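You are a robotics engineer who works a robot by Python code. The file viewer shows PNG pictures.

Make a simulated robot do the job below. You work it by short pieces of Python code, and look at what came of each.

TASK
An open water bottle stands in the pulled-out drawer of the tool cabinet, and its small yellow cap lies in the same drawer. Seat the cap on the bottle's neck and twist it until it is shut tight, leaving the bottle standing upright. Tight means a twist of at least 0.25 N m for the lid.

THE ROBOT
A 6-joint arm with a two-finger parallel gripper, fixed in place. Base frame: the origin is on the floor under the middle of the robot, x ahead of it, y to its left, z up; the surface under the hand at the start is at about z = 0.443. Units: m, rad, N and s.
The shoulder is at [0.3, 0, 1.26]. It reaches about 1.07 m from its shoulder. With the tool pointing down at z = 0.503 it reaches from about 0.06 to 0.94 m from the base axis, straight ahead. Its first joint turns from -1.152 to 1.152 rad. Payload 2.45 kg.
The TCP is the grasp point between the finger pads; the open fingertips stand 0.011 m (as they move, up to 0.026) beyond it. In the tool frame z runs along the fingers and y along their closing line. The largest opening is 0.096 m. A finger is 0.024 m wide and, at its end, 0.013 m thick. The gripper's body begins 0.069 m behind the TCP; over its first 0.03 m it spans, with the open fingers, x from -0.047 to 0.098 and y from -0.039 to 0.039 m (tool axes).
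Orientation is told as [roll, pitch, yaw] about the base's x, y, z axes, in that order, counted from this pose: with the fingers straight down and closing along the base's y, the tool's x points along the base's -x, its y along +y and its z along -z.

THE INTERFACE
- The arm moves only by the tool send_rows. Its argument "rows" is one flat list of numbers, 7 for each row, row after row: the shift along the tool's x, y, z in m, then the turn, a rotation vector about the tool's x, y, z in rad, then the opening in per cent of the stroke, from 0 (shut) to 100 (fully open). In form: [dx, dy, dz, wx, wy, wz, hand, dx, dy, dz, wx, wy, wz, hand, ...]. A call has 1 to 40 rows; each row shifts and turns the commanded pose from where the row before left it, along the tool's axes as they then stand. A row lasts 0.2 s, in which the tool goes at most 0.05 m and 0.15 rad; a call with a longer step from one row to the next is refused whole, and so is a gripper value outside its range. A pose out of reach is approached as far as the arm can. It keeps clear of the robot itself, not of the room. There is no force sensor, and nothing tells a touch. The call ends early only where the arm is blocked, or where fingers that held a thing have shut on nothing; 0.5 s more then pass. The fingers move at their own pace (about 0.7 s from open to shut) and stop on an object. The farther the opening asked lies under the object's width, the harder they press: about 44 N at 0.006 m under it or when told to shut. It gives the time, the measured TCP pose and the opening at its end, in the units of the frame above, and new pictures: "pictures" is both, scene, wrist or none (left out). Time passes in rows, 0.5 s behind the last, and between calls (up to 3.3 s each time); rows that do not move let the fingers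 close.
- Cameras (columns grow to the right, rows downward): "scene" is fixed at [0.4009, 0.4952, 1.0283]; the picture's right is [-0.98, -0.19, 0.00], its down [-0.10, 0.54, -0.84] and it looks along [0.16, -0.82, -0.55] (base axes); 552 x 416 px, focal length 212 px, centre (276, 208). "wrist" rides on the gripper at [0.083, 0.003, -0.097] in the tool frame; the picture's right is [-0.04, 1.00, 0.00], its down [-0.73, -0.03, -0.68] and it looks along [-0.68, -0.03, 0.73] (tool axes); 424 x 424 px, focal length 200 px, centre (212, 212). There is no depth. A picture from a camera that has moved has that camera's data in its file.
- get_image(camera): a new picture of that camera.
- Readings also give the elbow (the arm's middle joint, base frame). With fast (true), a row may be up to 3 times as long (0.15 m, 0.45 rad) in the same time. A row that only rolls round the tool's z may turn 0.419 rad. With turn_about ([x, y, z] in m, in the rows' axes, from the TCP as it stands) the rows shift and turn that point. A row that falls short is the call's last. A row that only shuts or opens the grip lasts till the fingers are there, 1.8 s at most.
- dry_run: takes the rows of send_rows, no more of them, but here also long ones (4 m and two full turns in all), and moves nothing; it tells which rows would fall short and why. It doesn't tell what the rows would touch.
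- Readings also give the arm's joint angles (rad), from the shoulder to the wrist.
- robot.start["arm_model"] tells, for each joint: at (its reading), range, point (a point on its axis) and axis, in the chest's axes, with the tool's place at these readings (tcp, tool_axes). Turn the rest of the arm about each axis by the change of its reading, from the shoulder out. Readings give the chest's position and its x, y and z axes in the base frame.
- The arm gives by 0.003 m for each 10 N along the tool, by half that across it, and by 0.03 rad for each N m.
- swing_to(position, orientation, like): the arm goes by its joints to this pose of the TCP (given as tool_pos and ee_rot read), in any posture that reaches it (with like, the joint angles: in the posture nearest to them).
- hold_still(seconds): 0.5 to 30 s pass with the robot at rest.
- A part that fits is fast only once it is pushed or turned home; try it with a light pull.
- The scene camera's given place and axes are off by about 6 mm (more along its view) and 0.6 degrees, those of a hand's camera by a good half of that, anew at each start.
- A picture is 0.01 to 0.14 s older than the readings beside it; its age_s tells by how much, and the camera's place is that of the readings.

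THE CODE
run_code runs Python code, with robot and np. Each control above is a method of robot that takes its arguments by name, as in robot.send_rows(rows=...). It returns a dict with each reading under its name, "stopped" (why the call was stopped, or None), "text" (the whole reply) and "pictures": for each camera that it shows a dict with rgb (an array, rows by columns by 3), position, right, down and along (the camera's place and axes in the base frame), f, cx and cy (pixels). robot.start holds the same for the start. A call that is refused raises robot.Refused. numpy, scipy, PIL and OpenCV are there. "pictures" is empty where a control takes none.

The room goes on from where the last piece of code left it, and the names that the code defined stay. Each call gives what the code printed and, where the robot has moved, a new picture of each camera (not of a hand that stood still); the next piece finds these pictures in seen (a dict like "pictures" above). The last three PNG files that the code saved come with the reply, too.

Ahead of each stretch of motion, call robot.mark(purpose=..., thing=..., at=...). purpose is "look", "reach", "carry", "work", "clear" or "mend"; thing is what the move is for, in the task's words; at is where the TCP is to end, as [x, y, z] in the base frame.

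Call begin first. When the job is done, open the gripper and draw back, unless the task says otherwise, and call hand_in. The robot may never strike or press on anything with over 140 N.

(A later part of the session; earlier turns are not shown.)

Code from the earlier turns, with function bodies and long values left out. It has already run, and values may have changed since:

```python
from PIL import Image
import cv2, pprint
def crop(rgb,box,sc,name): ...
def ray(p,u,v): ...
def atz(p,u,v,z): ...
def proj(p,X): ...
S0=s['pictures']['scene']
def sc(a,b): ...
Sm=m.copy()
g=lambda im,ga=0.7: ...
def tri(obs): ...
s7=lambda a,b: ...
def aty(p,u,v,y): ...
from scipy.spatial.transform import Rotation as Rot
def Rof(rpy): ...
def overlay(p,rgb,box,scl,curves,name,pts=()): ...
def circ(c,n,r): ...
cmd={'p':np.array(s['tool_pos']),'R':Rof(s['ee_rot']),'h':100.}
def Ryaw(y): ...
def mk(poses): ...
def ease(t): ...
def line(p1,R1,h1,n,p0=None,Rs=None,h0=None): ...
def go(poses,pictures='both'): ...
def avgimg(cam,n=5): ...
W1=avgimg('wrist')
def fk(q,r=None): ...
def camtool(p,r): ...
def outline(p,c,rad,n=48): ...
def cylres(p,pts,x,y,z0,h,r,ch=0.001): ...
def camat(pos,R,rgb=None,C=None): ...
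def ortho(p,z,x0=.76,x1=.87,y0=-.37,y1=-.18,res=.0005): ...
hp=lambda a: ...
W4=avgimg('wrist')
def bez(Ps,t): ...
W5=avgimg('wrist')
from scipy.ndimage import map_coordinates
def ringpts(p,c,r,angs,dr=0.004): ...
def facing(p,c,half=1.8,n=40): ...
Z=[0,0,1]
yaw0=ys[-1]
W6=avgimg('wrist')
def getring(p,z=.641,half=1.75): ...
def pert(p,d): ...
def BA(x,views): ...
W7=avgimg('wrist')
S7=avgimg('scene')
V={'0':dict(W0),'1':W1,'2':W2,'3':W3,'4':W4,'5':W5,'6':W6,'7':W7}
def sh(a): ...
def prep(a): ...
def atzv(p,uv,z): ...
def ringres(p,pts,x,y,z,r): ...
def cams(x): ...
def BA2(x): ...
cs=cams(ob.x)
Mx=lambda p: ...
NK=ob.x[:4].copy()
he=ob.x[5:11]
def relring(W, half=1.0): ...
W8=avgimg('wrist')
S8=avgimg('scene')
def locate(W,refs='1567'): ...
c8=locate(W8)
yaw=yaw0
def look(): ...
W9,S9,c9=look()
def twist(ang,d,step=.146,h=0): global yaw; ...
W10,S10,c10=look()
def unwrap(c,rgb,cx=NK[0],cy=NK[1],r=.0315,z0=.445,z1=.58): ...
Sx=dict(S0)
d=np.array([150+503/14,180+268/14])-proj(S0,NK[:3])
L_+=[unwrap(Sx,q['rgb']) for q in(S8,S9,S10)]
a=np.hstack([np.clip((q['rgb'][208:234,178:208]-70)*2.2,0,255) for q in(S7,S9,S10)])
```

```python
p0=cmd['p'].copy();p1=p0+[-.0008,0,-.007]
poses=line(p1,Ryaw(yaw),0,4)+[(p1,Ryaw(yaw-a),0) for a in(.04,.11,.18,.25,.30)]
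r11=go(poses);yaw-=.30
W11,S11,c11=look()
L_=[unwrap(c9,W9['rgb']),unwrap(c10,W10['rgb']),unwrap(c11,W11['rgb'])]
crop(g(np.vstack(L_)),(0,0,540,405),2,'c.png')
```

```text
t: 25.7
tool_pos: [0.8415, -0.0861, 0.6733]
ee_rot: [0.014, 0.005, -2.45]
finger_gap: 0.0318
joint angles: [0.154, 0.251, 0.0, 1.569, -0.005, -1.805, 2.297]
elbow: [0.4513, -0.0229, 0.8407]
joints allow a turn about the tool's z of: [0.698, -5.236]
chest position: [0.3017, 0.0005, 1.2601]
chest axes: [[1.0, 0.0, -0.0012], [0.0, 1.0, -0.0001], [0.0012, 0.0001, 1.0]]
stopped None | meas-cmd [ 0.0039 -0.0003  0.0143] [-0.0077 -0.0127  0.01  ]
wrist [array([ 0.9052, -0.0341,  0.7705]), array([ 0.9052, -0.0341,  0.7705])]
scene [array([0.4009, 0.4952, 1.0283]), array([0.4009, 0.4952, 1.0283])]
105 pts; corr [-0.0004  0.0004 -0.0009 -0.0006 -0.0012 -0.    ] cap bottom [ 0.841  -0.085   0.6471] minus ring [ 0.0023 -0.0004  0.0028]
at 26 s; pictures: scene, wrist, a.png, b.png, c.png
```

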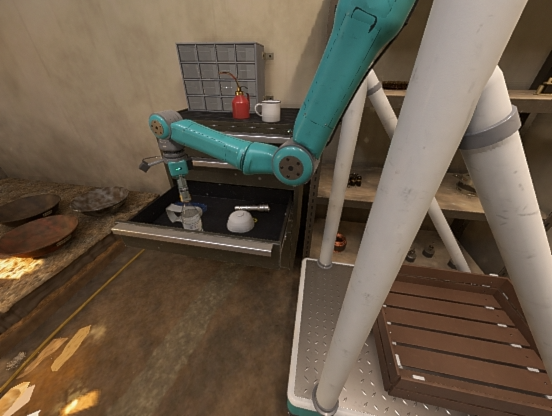

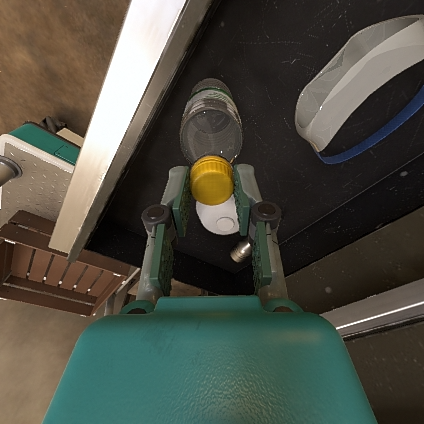

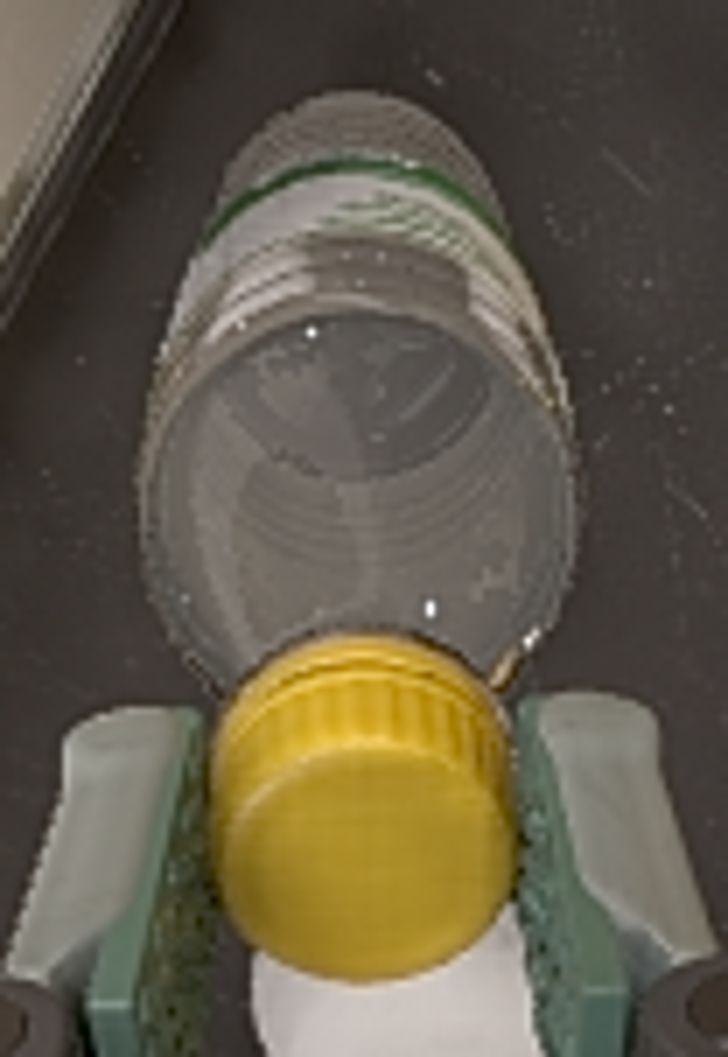

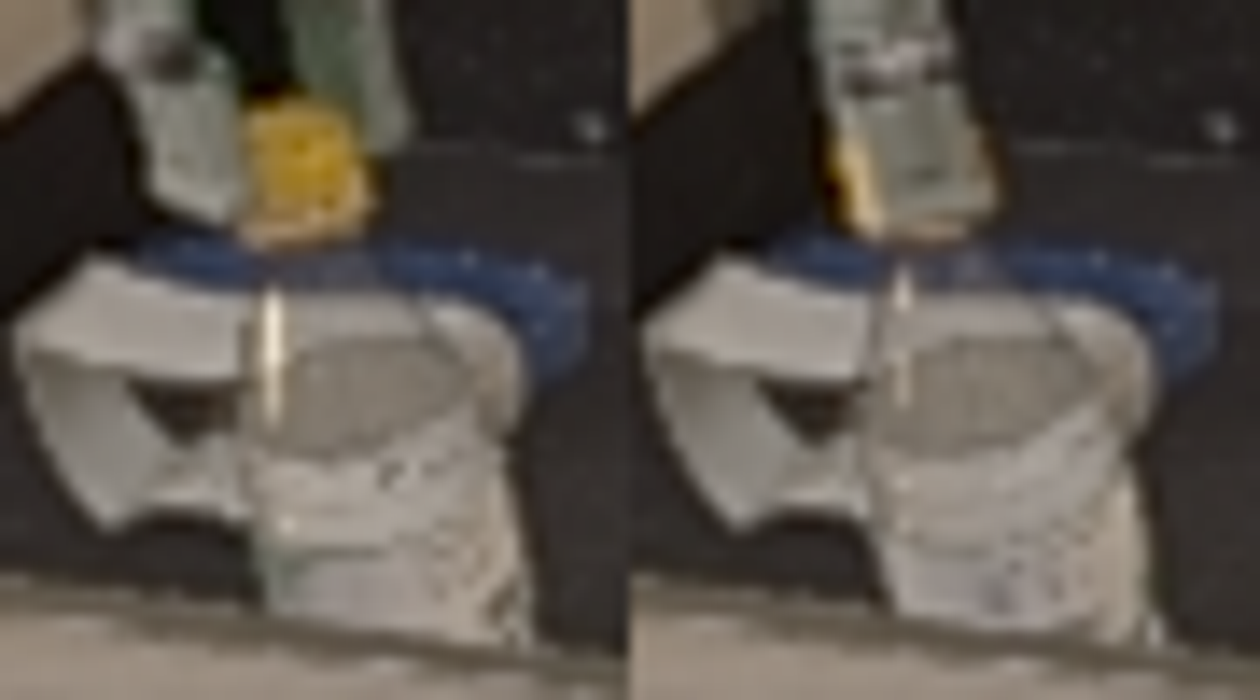

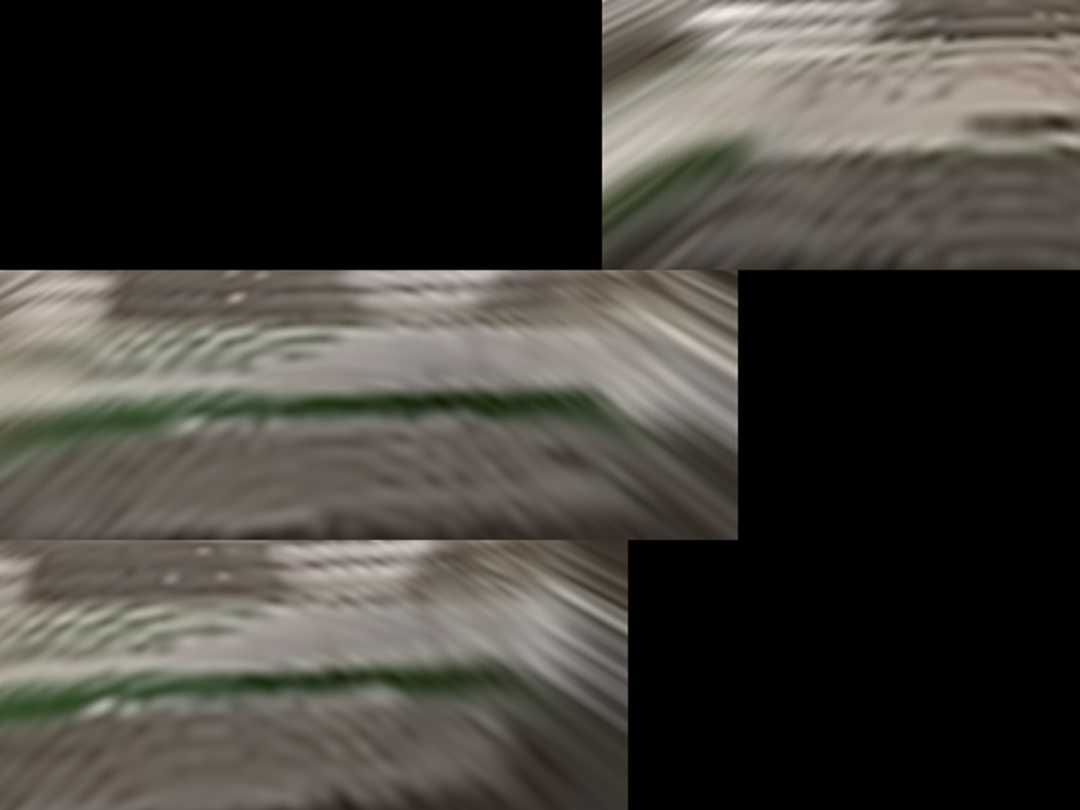

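```python
def toolrot(c,ycmd):
    Rr=Mx(c)@Mx(cs['7']).T@Ryaw(yaw0)
    return Rot.from_matrix(Rr@Ryaw(ycmd).T).as_rotvec()
rr_=robot.get_image(camera='wrist');print(rr_['text'])
W11b=avgimg('wrist');c11b=locate(W11b)
for nm,c,W,y in[(k,cs[k],V[k],0) for k in '01234']+[('5',cs['5'],W5,1.25),('6',cs['6'],W6,yaw0),('7',cs['7'],W7,yaw0),('8',c8,W8,yaw0),('9',c9,W9,yaw0-2.9),('10',c10,W10,yaw0-4.9),('11',c11,W11,yaw),('11b',c11b,W11b,yaw)]:
    print(nm,toolrot(c,y),toolrot(pert(W,he),y))
a=np.hstack([g(q['rgb'][70:210,175:250]) for q in(W10,W11,W11b)]);crop(a,(0,0,225,140),6,'a.png')
a=np.vstack([g(q['rgb'][150:180,185:240]) for q in(W4,W9,W10,W11b)]);crop(a,(0,0,55,120),10,'b.png')
```

```text
taken
wrist [array([ 0.9052, -0.0341,  0.7705]), array([ 0.9052, -0.0341,  0.7705])]
111 pts; corr [-0.0004  0.0004 -0.001  -0.0006 -0.0013 -0.0001] cap bottom [ 0.841  -0.0849  0.6471] minus ring [ 0.0023 -0.0004  0.0028]
0 [ 0.0028 -0.001   0.0001] [ 0.0027 -0.0016 -0.0008]
1 [ 0.0029 -0.0029 -0.    ] [ 0.0039 -0.0018  0.0004]
2 [ 0.0015 -0.0048 -0.0007] [ 0.0019 -0.0042 -0.0021]
3 [ 0.0018 -0.0043 -0.0009] [ 0.0019 -0.0053 -0.0011]
4 [ 0.0025 -0.0032 -0.0007] [ 0.0028 -0.0024  0.0002]
5 [0.0043 0.0021 0.0024] [0.0038 0.0013 0.0026]
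6 [0.     0.0007 0.002 ] [-0.0006  0.0012  0.0038]
7 [-0. -0. -0.] [ 0.001  -0.0002 -0.0007]
8 [-0.0015  0.0006 -0.0006] [-0.0019  0.0011 -0.0018]
9 [ 0.0111 -0.0051  0.0037] [ 0.01   -0.0056  0.0022]
10 [-0.0151 -0.018   0.01  ] [-0.0158 -0.016   0.0079]
11 [-0.0113 -0.0133  0.0078] [-0.0117 -0.0144  0.0086]
11b [-0.0113 -0.0133  0.0078] [-0.0117 -0.0144  0.0086]
at 26 s; pictures: a.png, b.png
```

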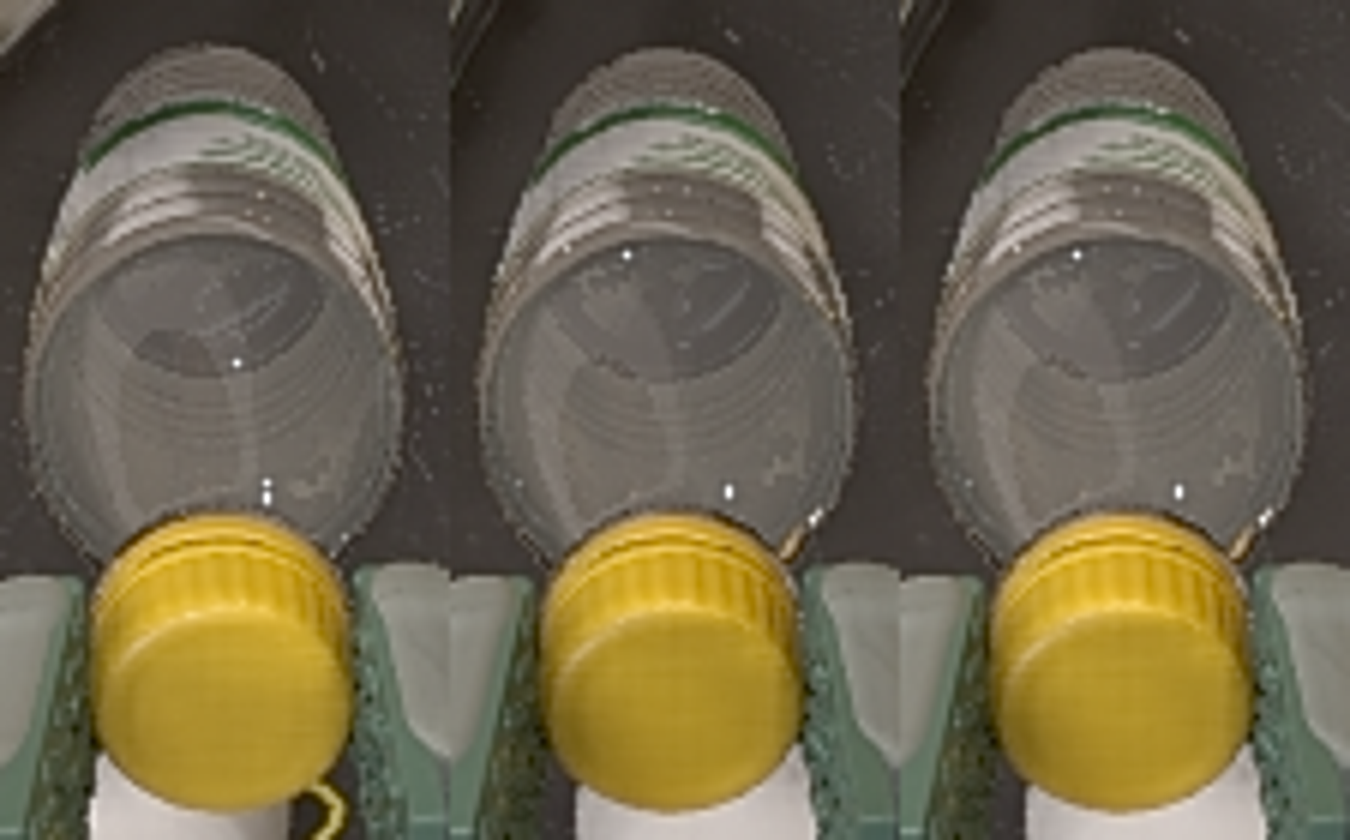

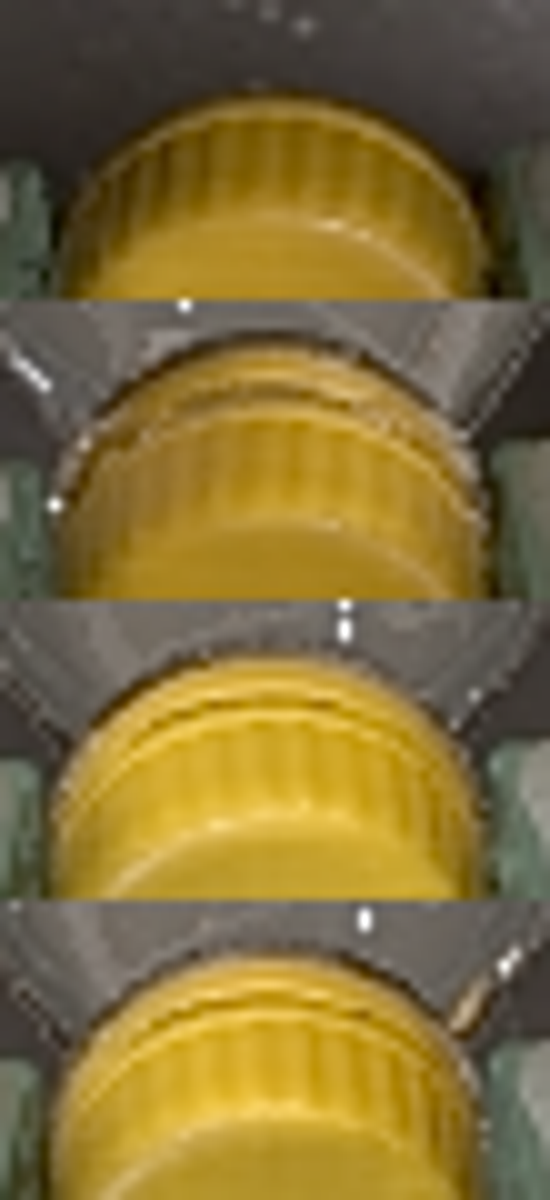

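```python
for i in range(2):
    r=robot.hold_still(seconds=0.5);print(r['t'],r['tool_pos'],r['ee_rot'],r['joint angles'],r['chest position'],r['chest axes'])
    Wt=avgimg('wrist',3);ct=locate(Wt);print(toolrot(ct,yaw))
def ribs(W):
    Cz=camat([0,0,0],Ryaw(0));th=np.radians(np.arange(130,230,.25))
    out=[]
    for z in np.arange(-.0245,-.0175,.0005):
        uv=proj(Cz,np.c_[-.0014+.0148*np.cos(th),-.0002+.0148*np.sin(th),np.full(th.size,z)])
        out.append(map_coordinates(np.asarray(W['rgb'],float)[...,:2].mean(2),[uv[:,1]-.5,uv[:,0]-.5],order=3))
    v=np.log(np.mean(out,0));from scipy.ndimage import gaussian_filter1d as gf
    return th,v-gf(v,24)
for nm,W in(('4',W4),('6',W6),('7',W7),('8',W8),('9',W9),('10',W10),('11',W11),('t',Wt)):
    th,v=ribs(W);w=np.hanning(len(v))
    F={n:(w*v*np.exp(-1j*n*(th-np.pi))).sum() for n in range(16,60)};nb=max(F,key=lambda n:abs(F[n]))
    print(nm,nb,[(n,round(abs(F[n]),1),round(np.degrees(np.angle(F[n]))/n,2)) for n in(nb,30)])
```

```text
26.2 [0.8414, -0.0861, 0.6733] [0.015, 0.005, -2.452] [0.154, 0.251, 0.0, 1.569, -0.005, -1.805, 2.299] [0.3017, 0.0005, 1.2601] [[1.0, 0.0, -0.0012], [0.0, 1.0, -0.0001], [0.0012, 0.0001, 1.0]]
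wrist [array([ 0.9052, -0.0342,  0.7705]), array([ 0.9052, -0.0342,  0.7705])]
95 pts; corr [-0.0005  0.0004 -0.001  -0.0011 -0.001   0.0003] cap bottom [ 0.8409 -0.085   0.6472] minus ring [ 0.0022 -0.0004  0.0028]
[-0.0127 -0.0137  0.0058]
26.7 [0.8414, -0.0861, 0.6733] [0.016, 0.005, -2.454] [0.154, 0.251, 0.0, 1.569, -0.005, -1.803, 2.3] [0.3017, 0.0005, 1.2601] [[1.0, 0.0, -0.0012], [0.0, 1.0, -0.0001], [0.0012, 0.0001, 1.0]]
wrist [array([ 0.9052, -0.0342,  0.7705]), array([ 0.9052, -0.0342,  0.7705])]
88 pts; corr [-0.0005  0.0002 -0.001  -0.0015 -0.0012  0.001 ] cap bottom [ 0.841  -0.085   0.6471] minus ring [ 0.0023 -0.0004  0.0027]
[-0.0137 -0.0138  0.004 ]
4 30 [(30, np.float64(10.9), np.float64(3.32)), (30, np.float64(10.9), np.float64(3.32))]
6 31 [(31, np.float64(12.5), np.float64(-2.88)), (30, np.float64(12.3), np.float64(-2.91))]
7 31 [(31, np.float64(12.8), np.float64(-2.88)), (30, np.float64(12.7), np.float64(-2.9))]
8 31 [(31, np.float64(13.8), np.float64(-2.86)), (30, np.float64(13.7), np.float64(-2.9))]
9 31 [(31, np.float64(5.1), np.float64(2.96)), (30, np.float64(5.1), np.float64(3.03))]
10 30 [(30, np.float64(3.3), np.float64(-4.01)), (30, np.float64(3.3), np.float64(-4.01))]
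11 30 [(30, np.float64(5.1), np.float64(-4.1)), (30, np.float64(5.1), np.float64(-4.1))]
t 30 [(30, np.float64(5.0), np.float64(-4.15)), (30, np.float64(5.0), np.float64(-4.15))]
at 27 s; pictures: scene, wrist
```

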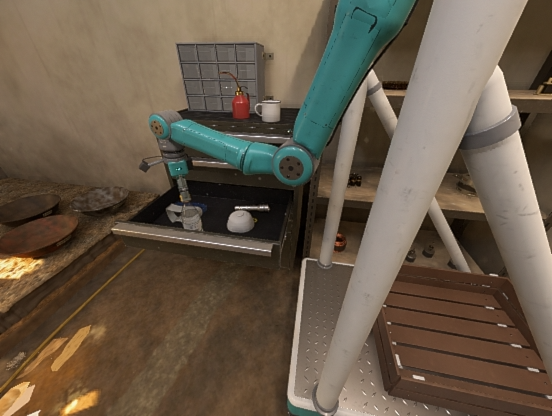

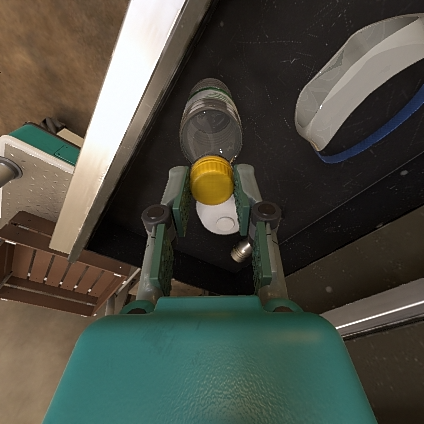

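```python
Wt=avgimg('wrist',6);ct=locate(Wt)
def ov(c,W,name,xy=NK[:2]):
    cur=[(circ([*xy,z],Z,r),col) for z,r,col in((.452,.0315,'red'),(.503,.032,'yellow'),(.575,.032,'cyan'))]
    overlay(c,g(W['rgb'],.55),(172,68,252,168),7,cur,name);return np.array(Image.open(name))
Image.fromarray(np.vstack([np.hstack([ov(cs['7'],W7,'a.png'),ov(c9,W9,'a.png')]),np.hstack([ov(c10,W10,'a.png'),ov(ct,Wt,'a.png')])])).save('a.png')
```

```text
wrist [array([ 0.9052, -0.0342,  0.7705]), array([ 0.9052, -0.0342,  0.7705])]
90 pts; corr [-0.0005  0.0002 -0.0009 -0.0015 -0.001   0.001 ] cap bottom [ 0.8409 -0.085   0.647 ] minus ring [ 0.0022 -0.0004  0.0027]
at 27 s; pictures: a.png
```

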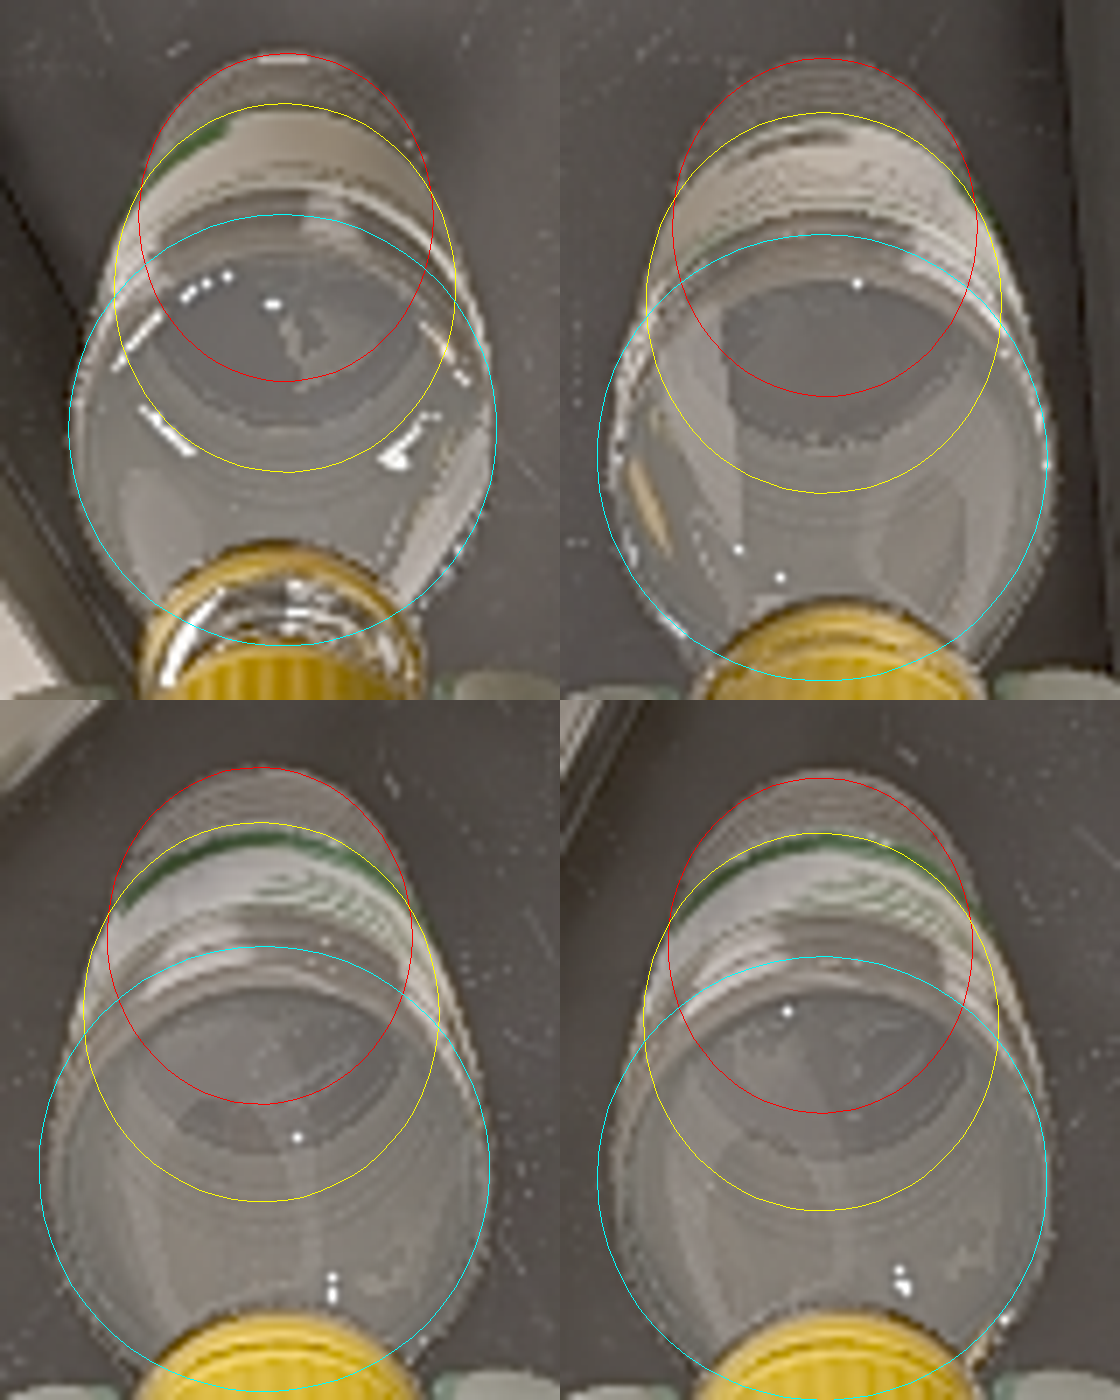

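```python
p0=cmd['p'].copy();p1=p0+[-.0014,0,-.0055]
poses=line(p1,Ryaw(yaw),0,3)+[(p1,Ryaw(yaw-a),0) for a in(.04,.10,.15,.18)]
r12=go(poses);yaw-=.18
W12,S12,c12=look();print(toolrot(c12,yaw))
a=np.hstack([g(q['rgb'][70:210,175:250]) for q in(W10,Wt,W12)]);crop(a,(0,0,225,140),6,'c.png')
th,v=ribs(W12);print(np.degrees(np.angle((np.hanning(len(v))*v*np.exp(-30j*(th-np.pi))).sum()))/30)
```

```text
t: 28.4
tool_pos: [0.8413, -0.0858, 0.6735]
ee_rot: [0.008, 0.015, -2.629]
finger_gap: 0.0318
joint angles: [0.159, 0.251, 0.0, 1.566, 0.002, -1.801, 2.47]
elbow: [0.4483, -0.0242, 0.8398]
joints allow a turn about the tool's z of: [0.524, -5.411]
chest position: [0.301, 0.0003, 1.26]
chest axes: [[1.0, 0.0, -0.0009], [0.0, 1.0, -0.0002], [0.0009, 0.0002, 1.0]]
stopped None | meas-cmd [0.0051 0.     0.02  ] [ 0.0003 -0.017   0.0109]
wrist [array([ 0.9142, -0.048 ,  0.7715]), array([ 0.9142, -0.048 ,  0.7715])]
scene [array([0.4009, 0.4952, 1.0283]), array([0.4009, 0.4952, 1.0283])]
119 pts; corr [-0.0006  0.0004  0.0001 -0.0008  0.0002  0.0001] cap bottom [ 0.8417 -0.086   0.6468] minus ring [ 0.003  -0.0014  0.0024]
[-0.0049 -0.0137  0.0119]
-4.858329134803667
at 28 s; pictures: scene, wrist, a.png, b.png, c.png
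```

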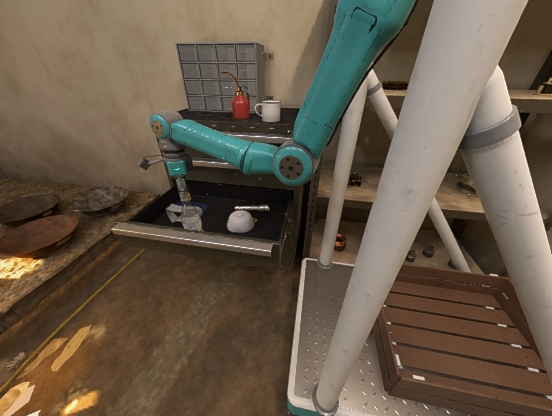

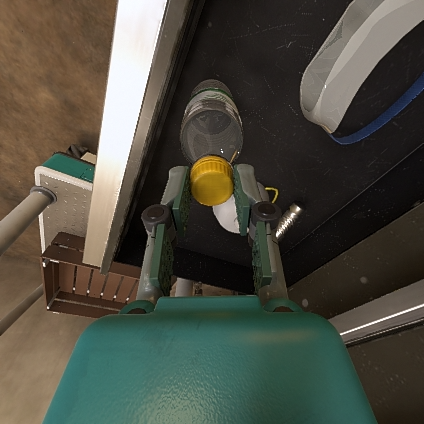

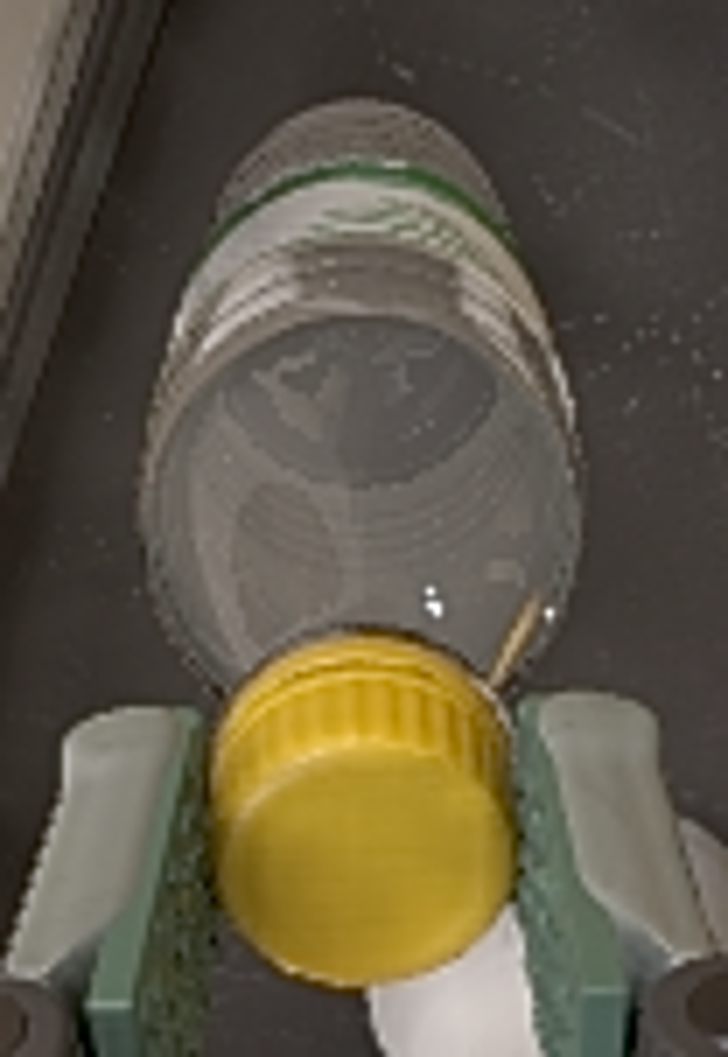

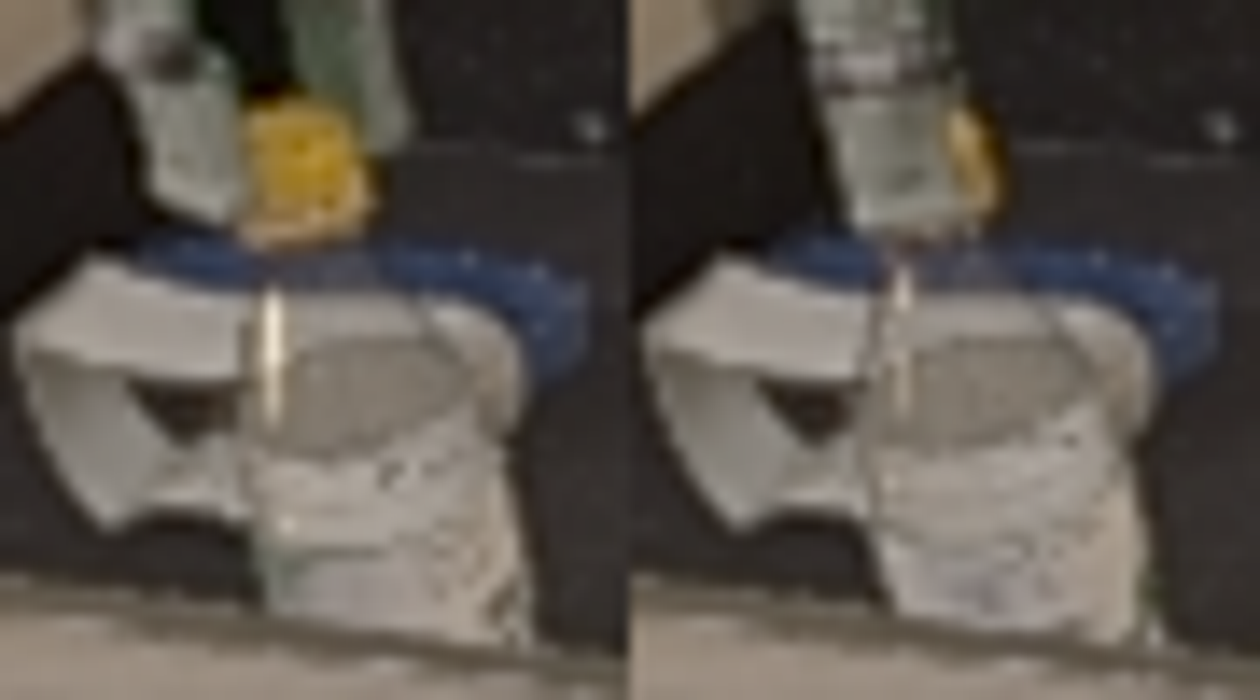

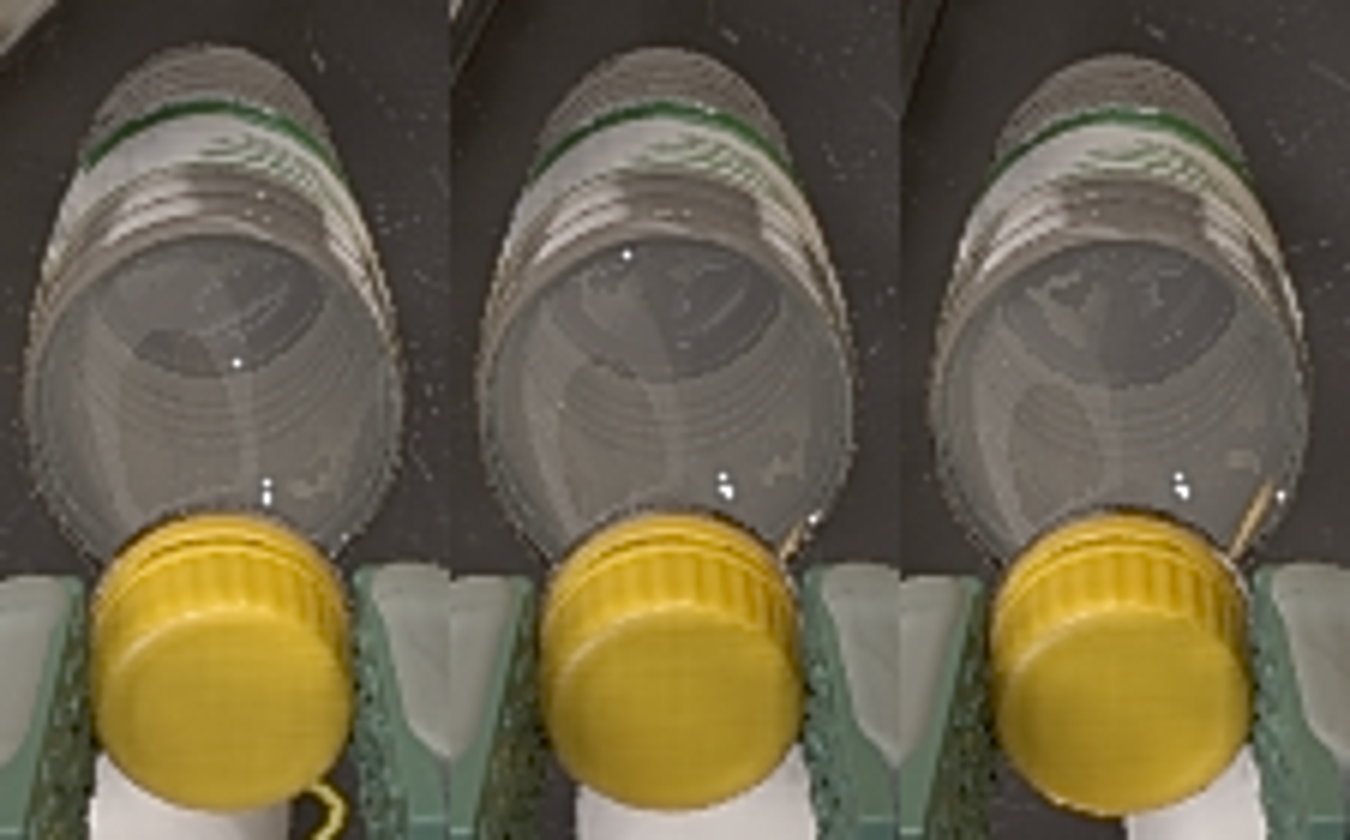

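```python
for sec in(.5,1,2,2):
    r=robot.hold_still(seconds=sec);print(r['t'],r['tool_pos'],r['ee_rot'],r['joint angles'],'target yaw',yaw)
    Wt=avgimg('wrist',3);ct=locate(Wt);print(toolrot(ct,yaw))
a=np.hstack([g(q['rgb'][70:210,175:250]) for q in(W10,W12,Wt)]);crop(a,(0,0,225,140),6,'c.png')
```

```text
28.9 [0.8413, -0.0858, 0.6735] [0.009, 0.013, -2.63] [0.159, 0.251, 0.0, 1.566, 0.002, -1.801, 2.473] target yaw -2.6399999999999997
wrist [array([ 0.9129, -0.0476,  0.7709]), array([ 0.9129, -0.0476,  0.7709])]
176 pts; corr [ 0.0003  0.0002 -0.0009 -0.0015  0.002   0.001 ] cap bottom [ 0.8414 -0.0858  0.6468] minus ring [ 0.0027 -0.0012  0.0025]
[-0.0056 -0.0142  0.0077]
29.9 [0.8413, -0.0859, 0.6734] [0.012, 0.012, -2.635] [0.159, 0.251, 0.0, 1.566, 0.0, -1.801, 2.477] target yaw -2.6399999999999997
wrist [array([ 0.913 , -0.0477,  0.7707]), array([ 0.913 , -0.0477,  0.7707])]
163 pts; corr [ 0.0004  0.0005 -0.0008 -0.0005  0.0019  0.0007] cap bottom [ 0.8412 -0.086   0.6468] minus ring [ 0.0025 -0.0015  0.0024]
[-0.0069 -0.0144  0.0048]
31.9 [0.8412, -0.0859, 0.6733] [0.009, 0.013, -2.64] [0.159, 0.253, 0.0, 1.566, 0.0, -1.801, 2.48] target yaw -2.6399999999999997
wrist [array([ 0.9141, -0.0493,  0.7707]), array([ 0.9141, -0.0493,  0.7707])]
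128 pts; corr [-0.0009  0.0005 -0.0007 -0.0004  0.0002  0.0008] cap bottom [ 0.8414 -0.0861  0.6468] minus ring [ 0.0027 -0.0015  0.0025]
[-0.006  -0.0129  0.0004]
33.9 [0.8411, -0.086, 0.6732] [0.009, 0.013, -2.64] [0.159, 0.253, 0.0, 1.566, 0.0, -1.801, 2.482] target yaw -2.6399999999999997
wrist [array([ 0.9141, -0.0494,  0.7705]), array([ 0.9141, -0.0494,  0.7705])]
119 pts; corr [-0.001   0.0004 -0.0007 -0.0009  0.0005  0.001 ] cap bottom [ 0.8413 -0.086   0.6465] minus ring [ 0.0026 -0.0015  0.0021]
[-0.0064 -0.0126 -0.0002]
at 34 s; pictures: scene, wrist, c.png
```

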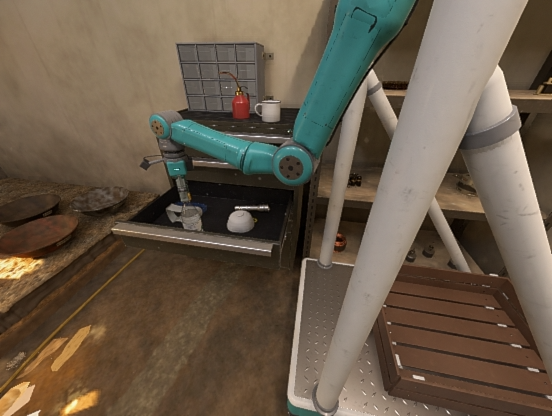

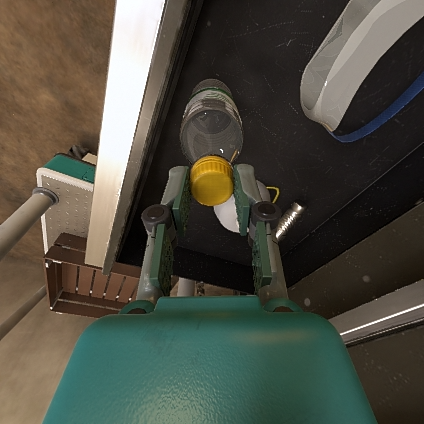

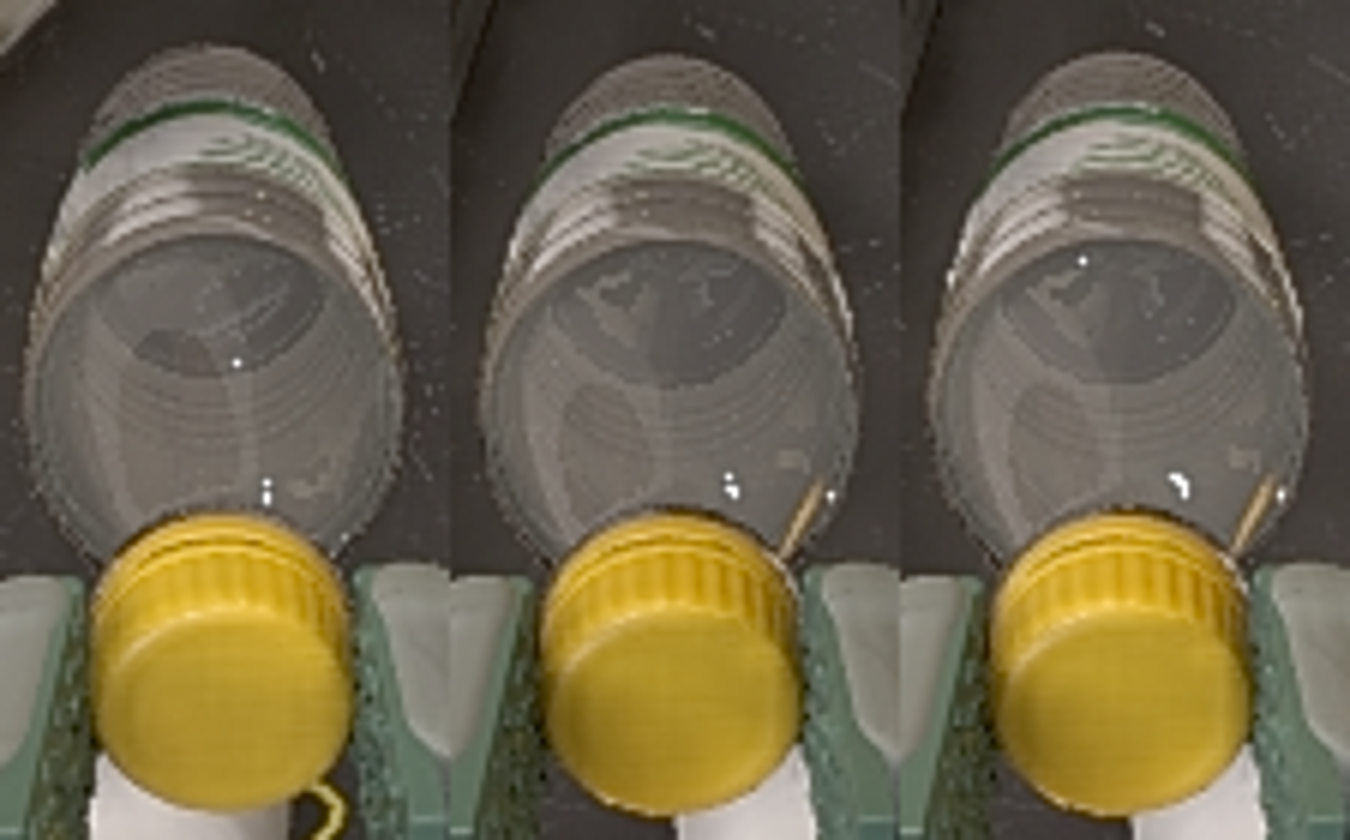

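```python
pu=np.array([.8402,-.0861,.6700]);pe=np.array([.875,-.0861,.775]);Ry=Ryaw(yaw)
poses=line(pu,Ry,0,4)+[(pu,Ry,100)]+[(bez([pu,pu+[0,0,.06],pe-[.02,0,.025],pe],ease((i+1)/7)),Ry,100) for i in range(7)]
d=robot.dry_run(rows=mk(poses))['text'];print(d)
if 'every row' in d:
    robot.mark(purpose='clear',thing='yellow cap',at=list(pe))
    r13=go(poses)
    W13=avgimg('wrist');S13=avgimg('scene');c13=locate(W13)
    crop(g(W13['rgb']),(150,50,290,190),7,'a.png')
    crop(np.vstack([g(Sm)[175:260,105:300],g(S13['rgb'])[175:260,105:300]]),(0,0,195,170),6,'b.png')
```

```text
every row is in reach
t: 37.6
tool_pos: [0.8751, -0.0859, 0.7757]
ee_rot: [0.005, 0.009, -2.641]
finger_gap: 0.0956
joint angles: [0.15, 0.384, 0.0, 1.641, 0.002, -2.011, 2.492]
elbow: [0.5046, -0.0288, 0.8623]
joints allow a turn about the tool's z of: [0.0, 0.0]
chest position: [0.3031, -0.001, 1.2592]
chest axes: [[1.0, 0.0, -0.0019], [0.0, 1.0, 0.0], [0.0019, 0.0, 1.0]]
stopped None | meas-cmd [0.0001 0.0002 0.0007] [-0.0001 -0.0103 -0.001 ]
wrist [array([ 0.9483, -0.0486,  0.8728]), array([ 0.9483, -0.0486,  0.8728])]
scene [array([0.4009, 0.4952, 1.0283]), array([0.4009, 0.4952, 1.0283])]
158 pts; corr [-0.0002 -0.      0.     -0.0003 -0.0005 -0.0004] cap bottom [ 0.8753 -0.0857  0.7482] minus ring [ 0.0366 -0.0012  0.1038]
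at 38 s; pictures: scene, wrist, a.png, b.png
```

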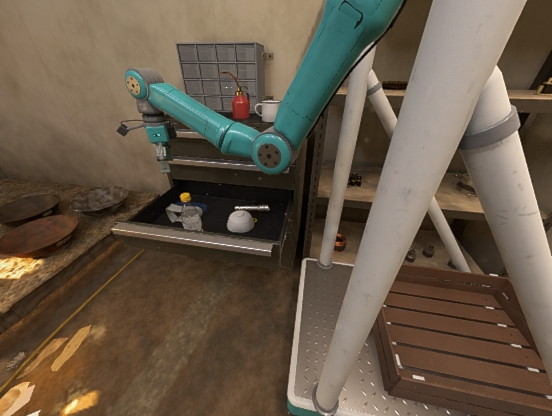

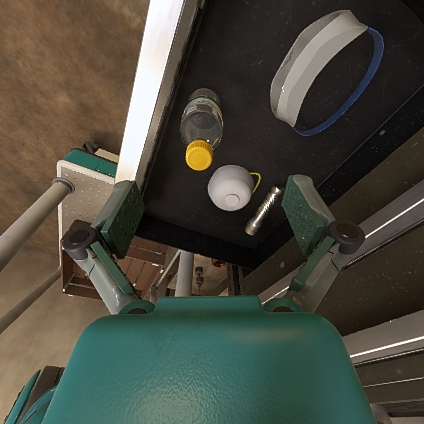

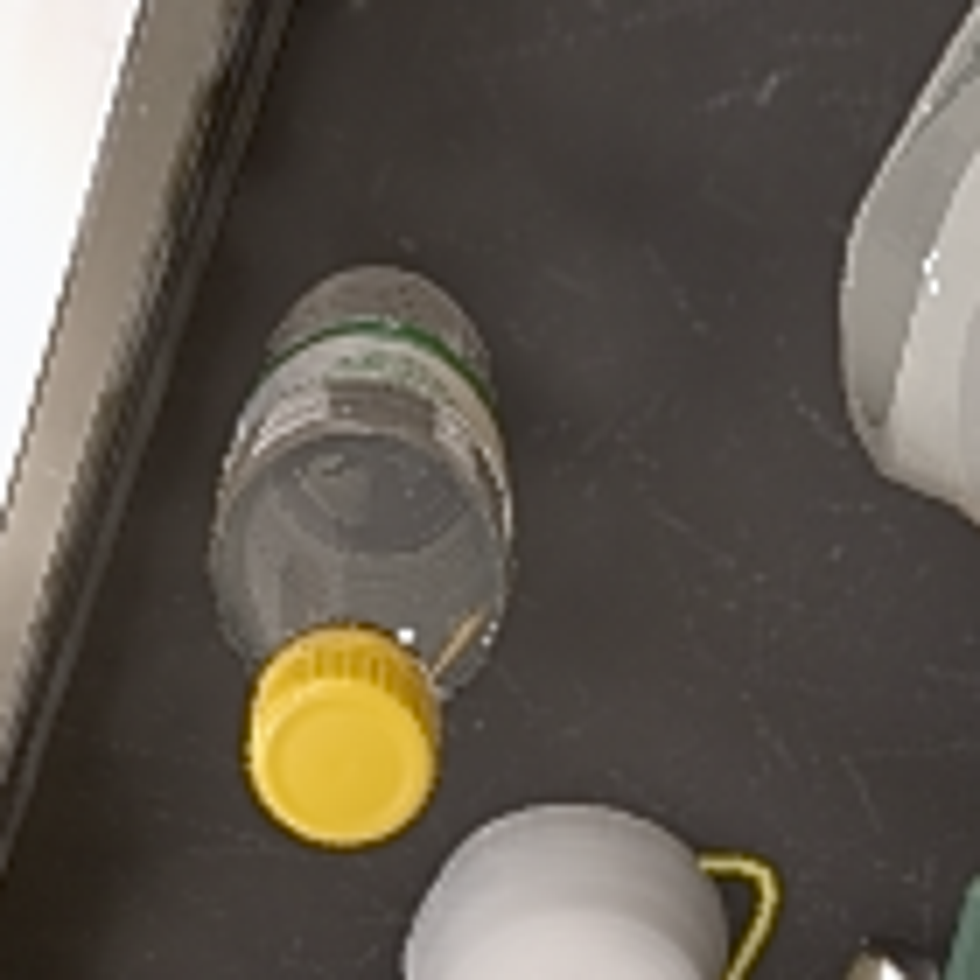

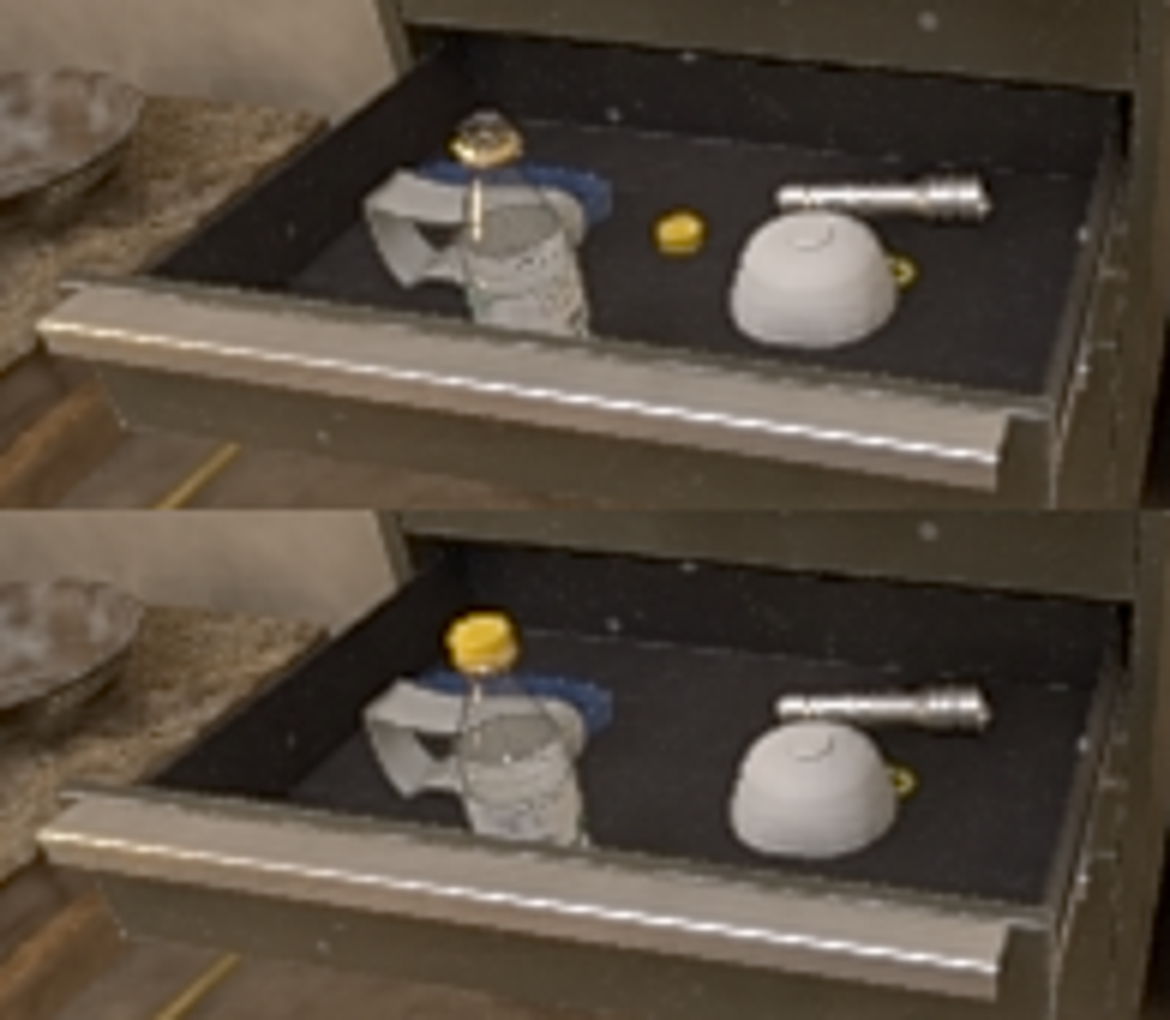

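Request:
hand_in()

```text
Handed in.
```

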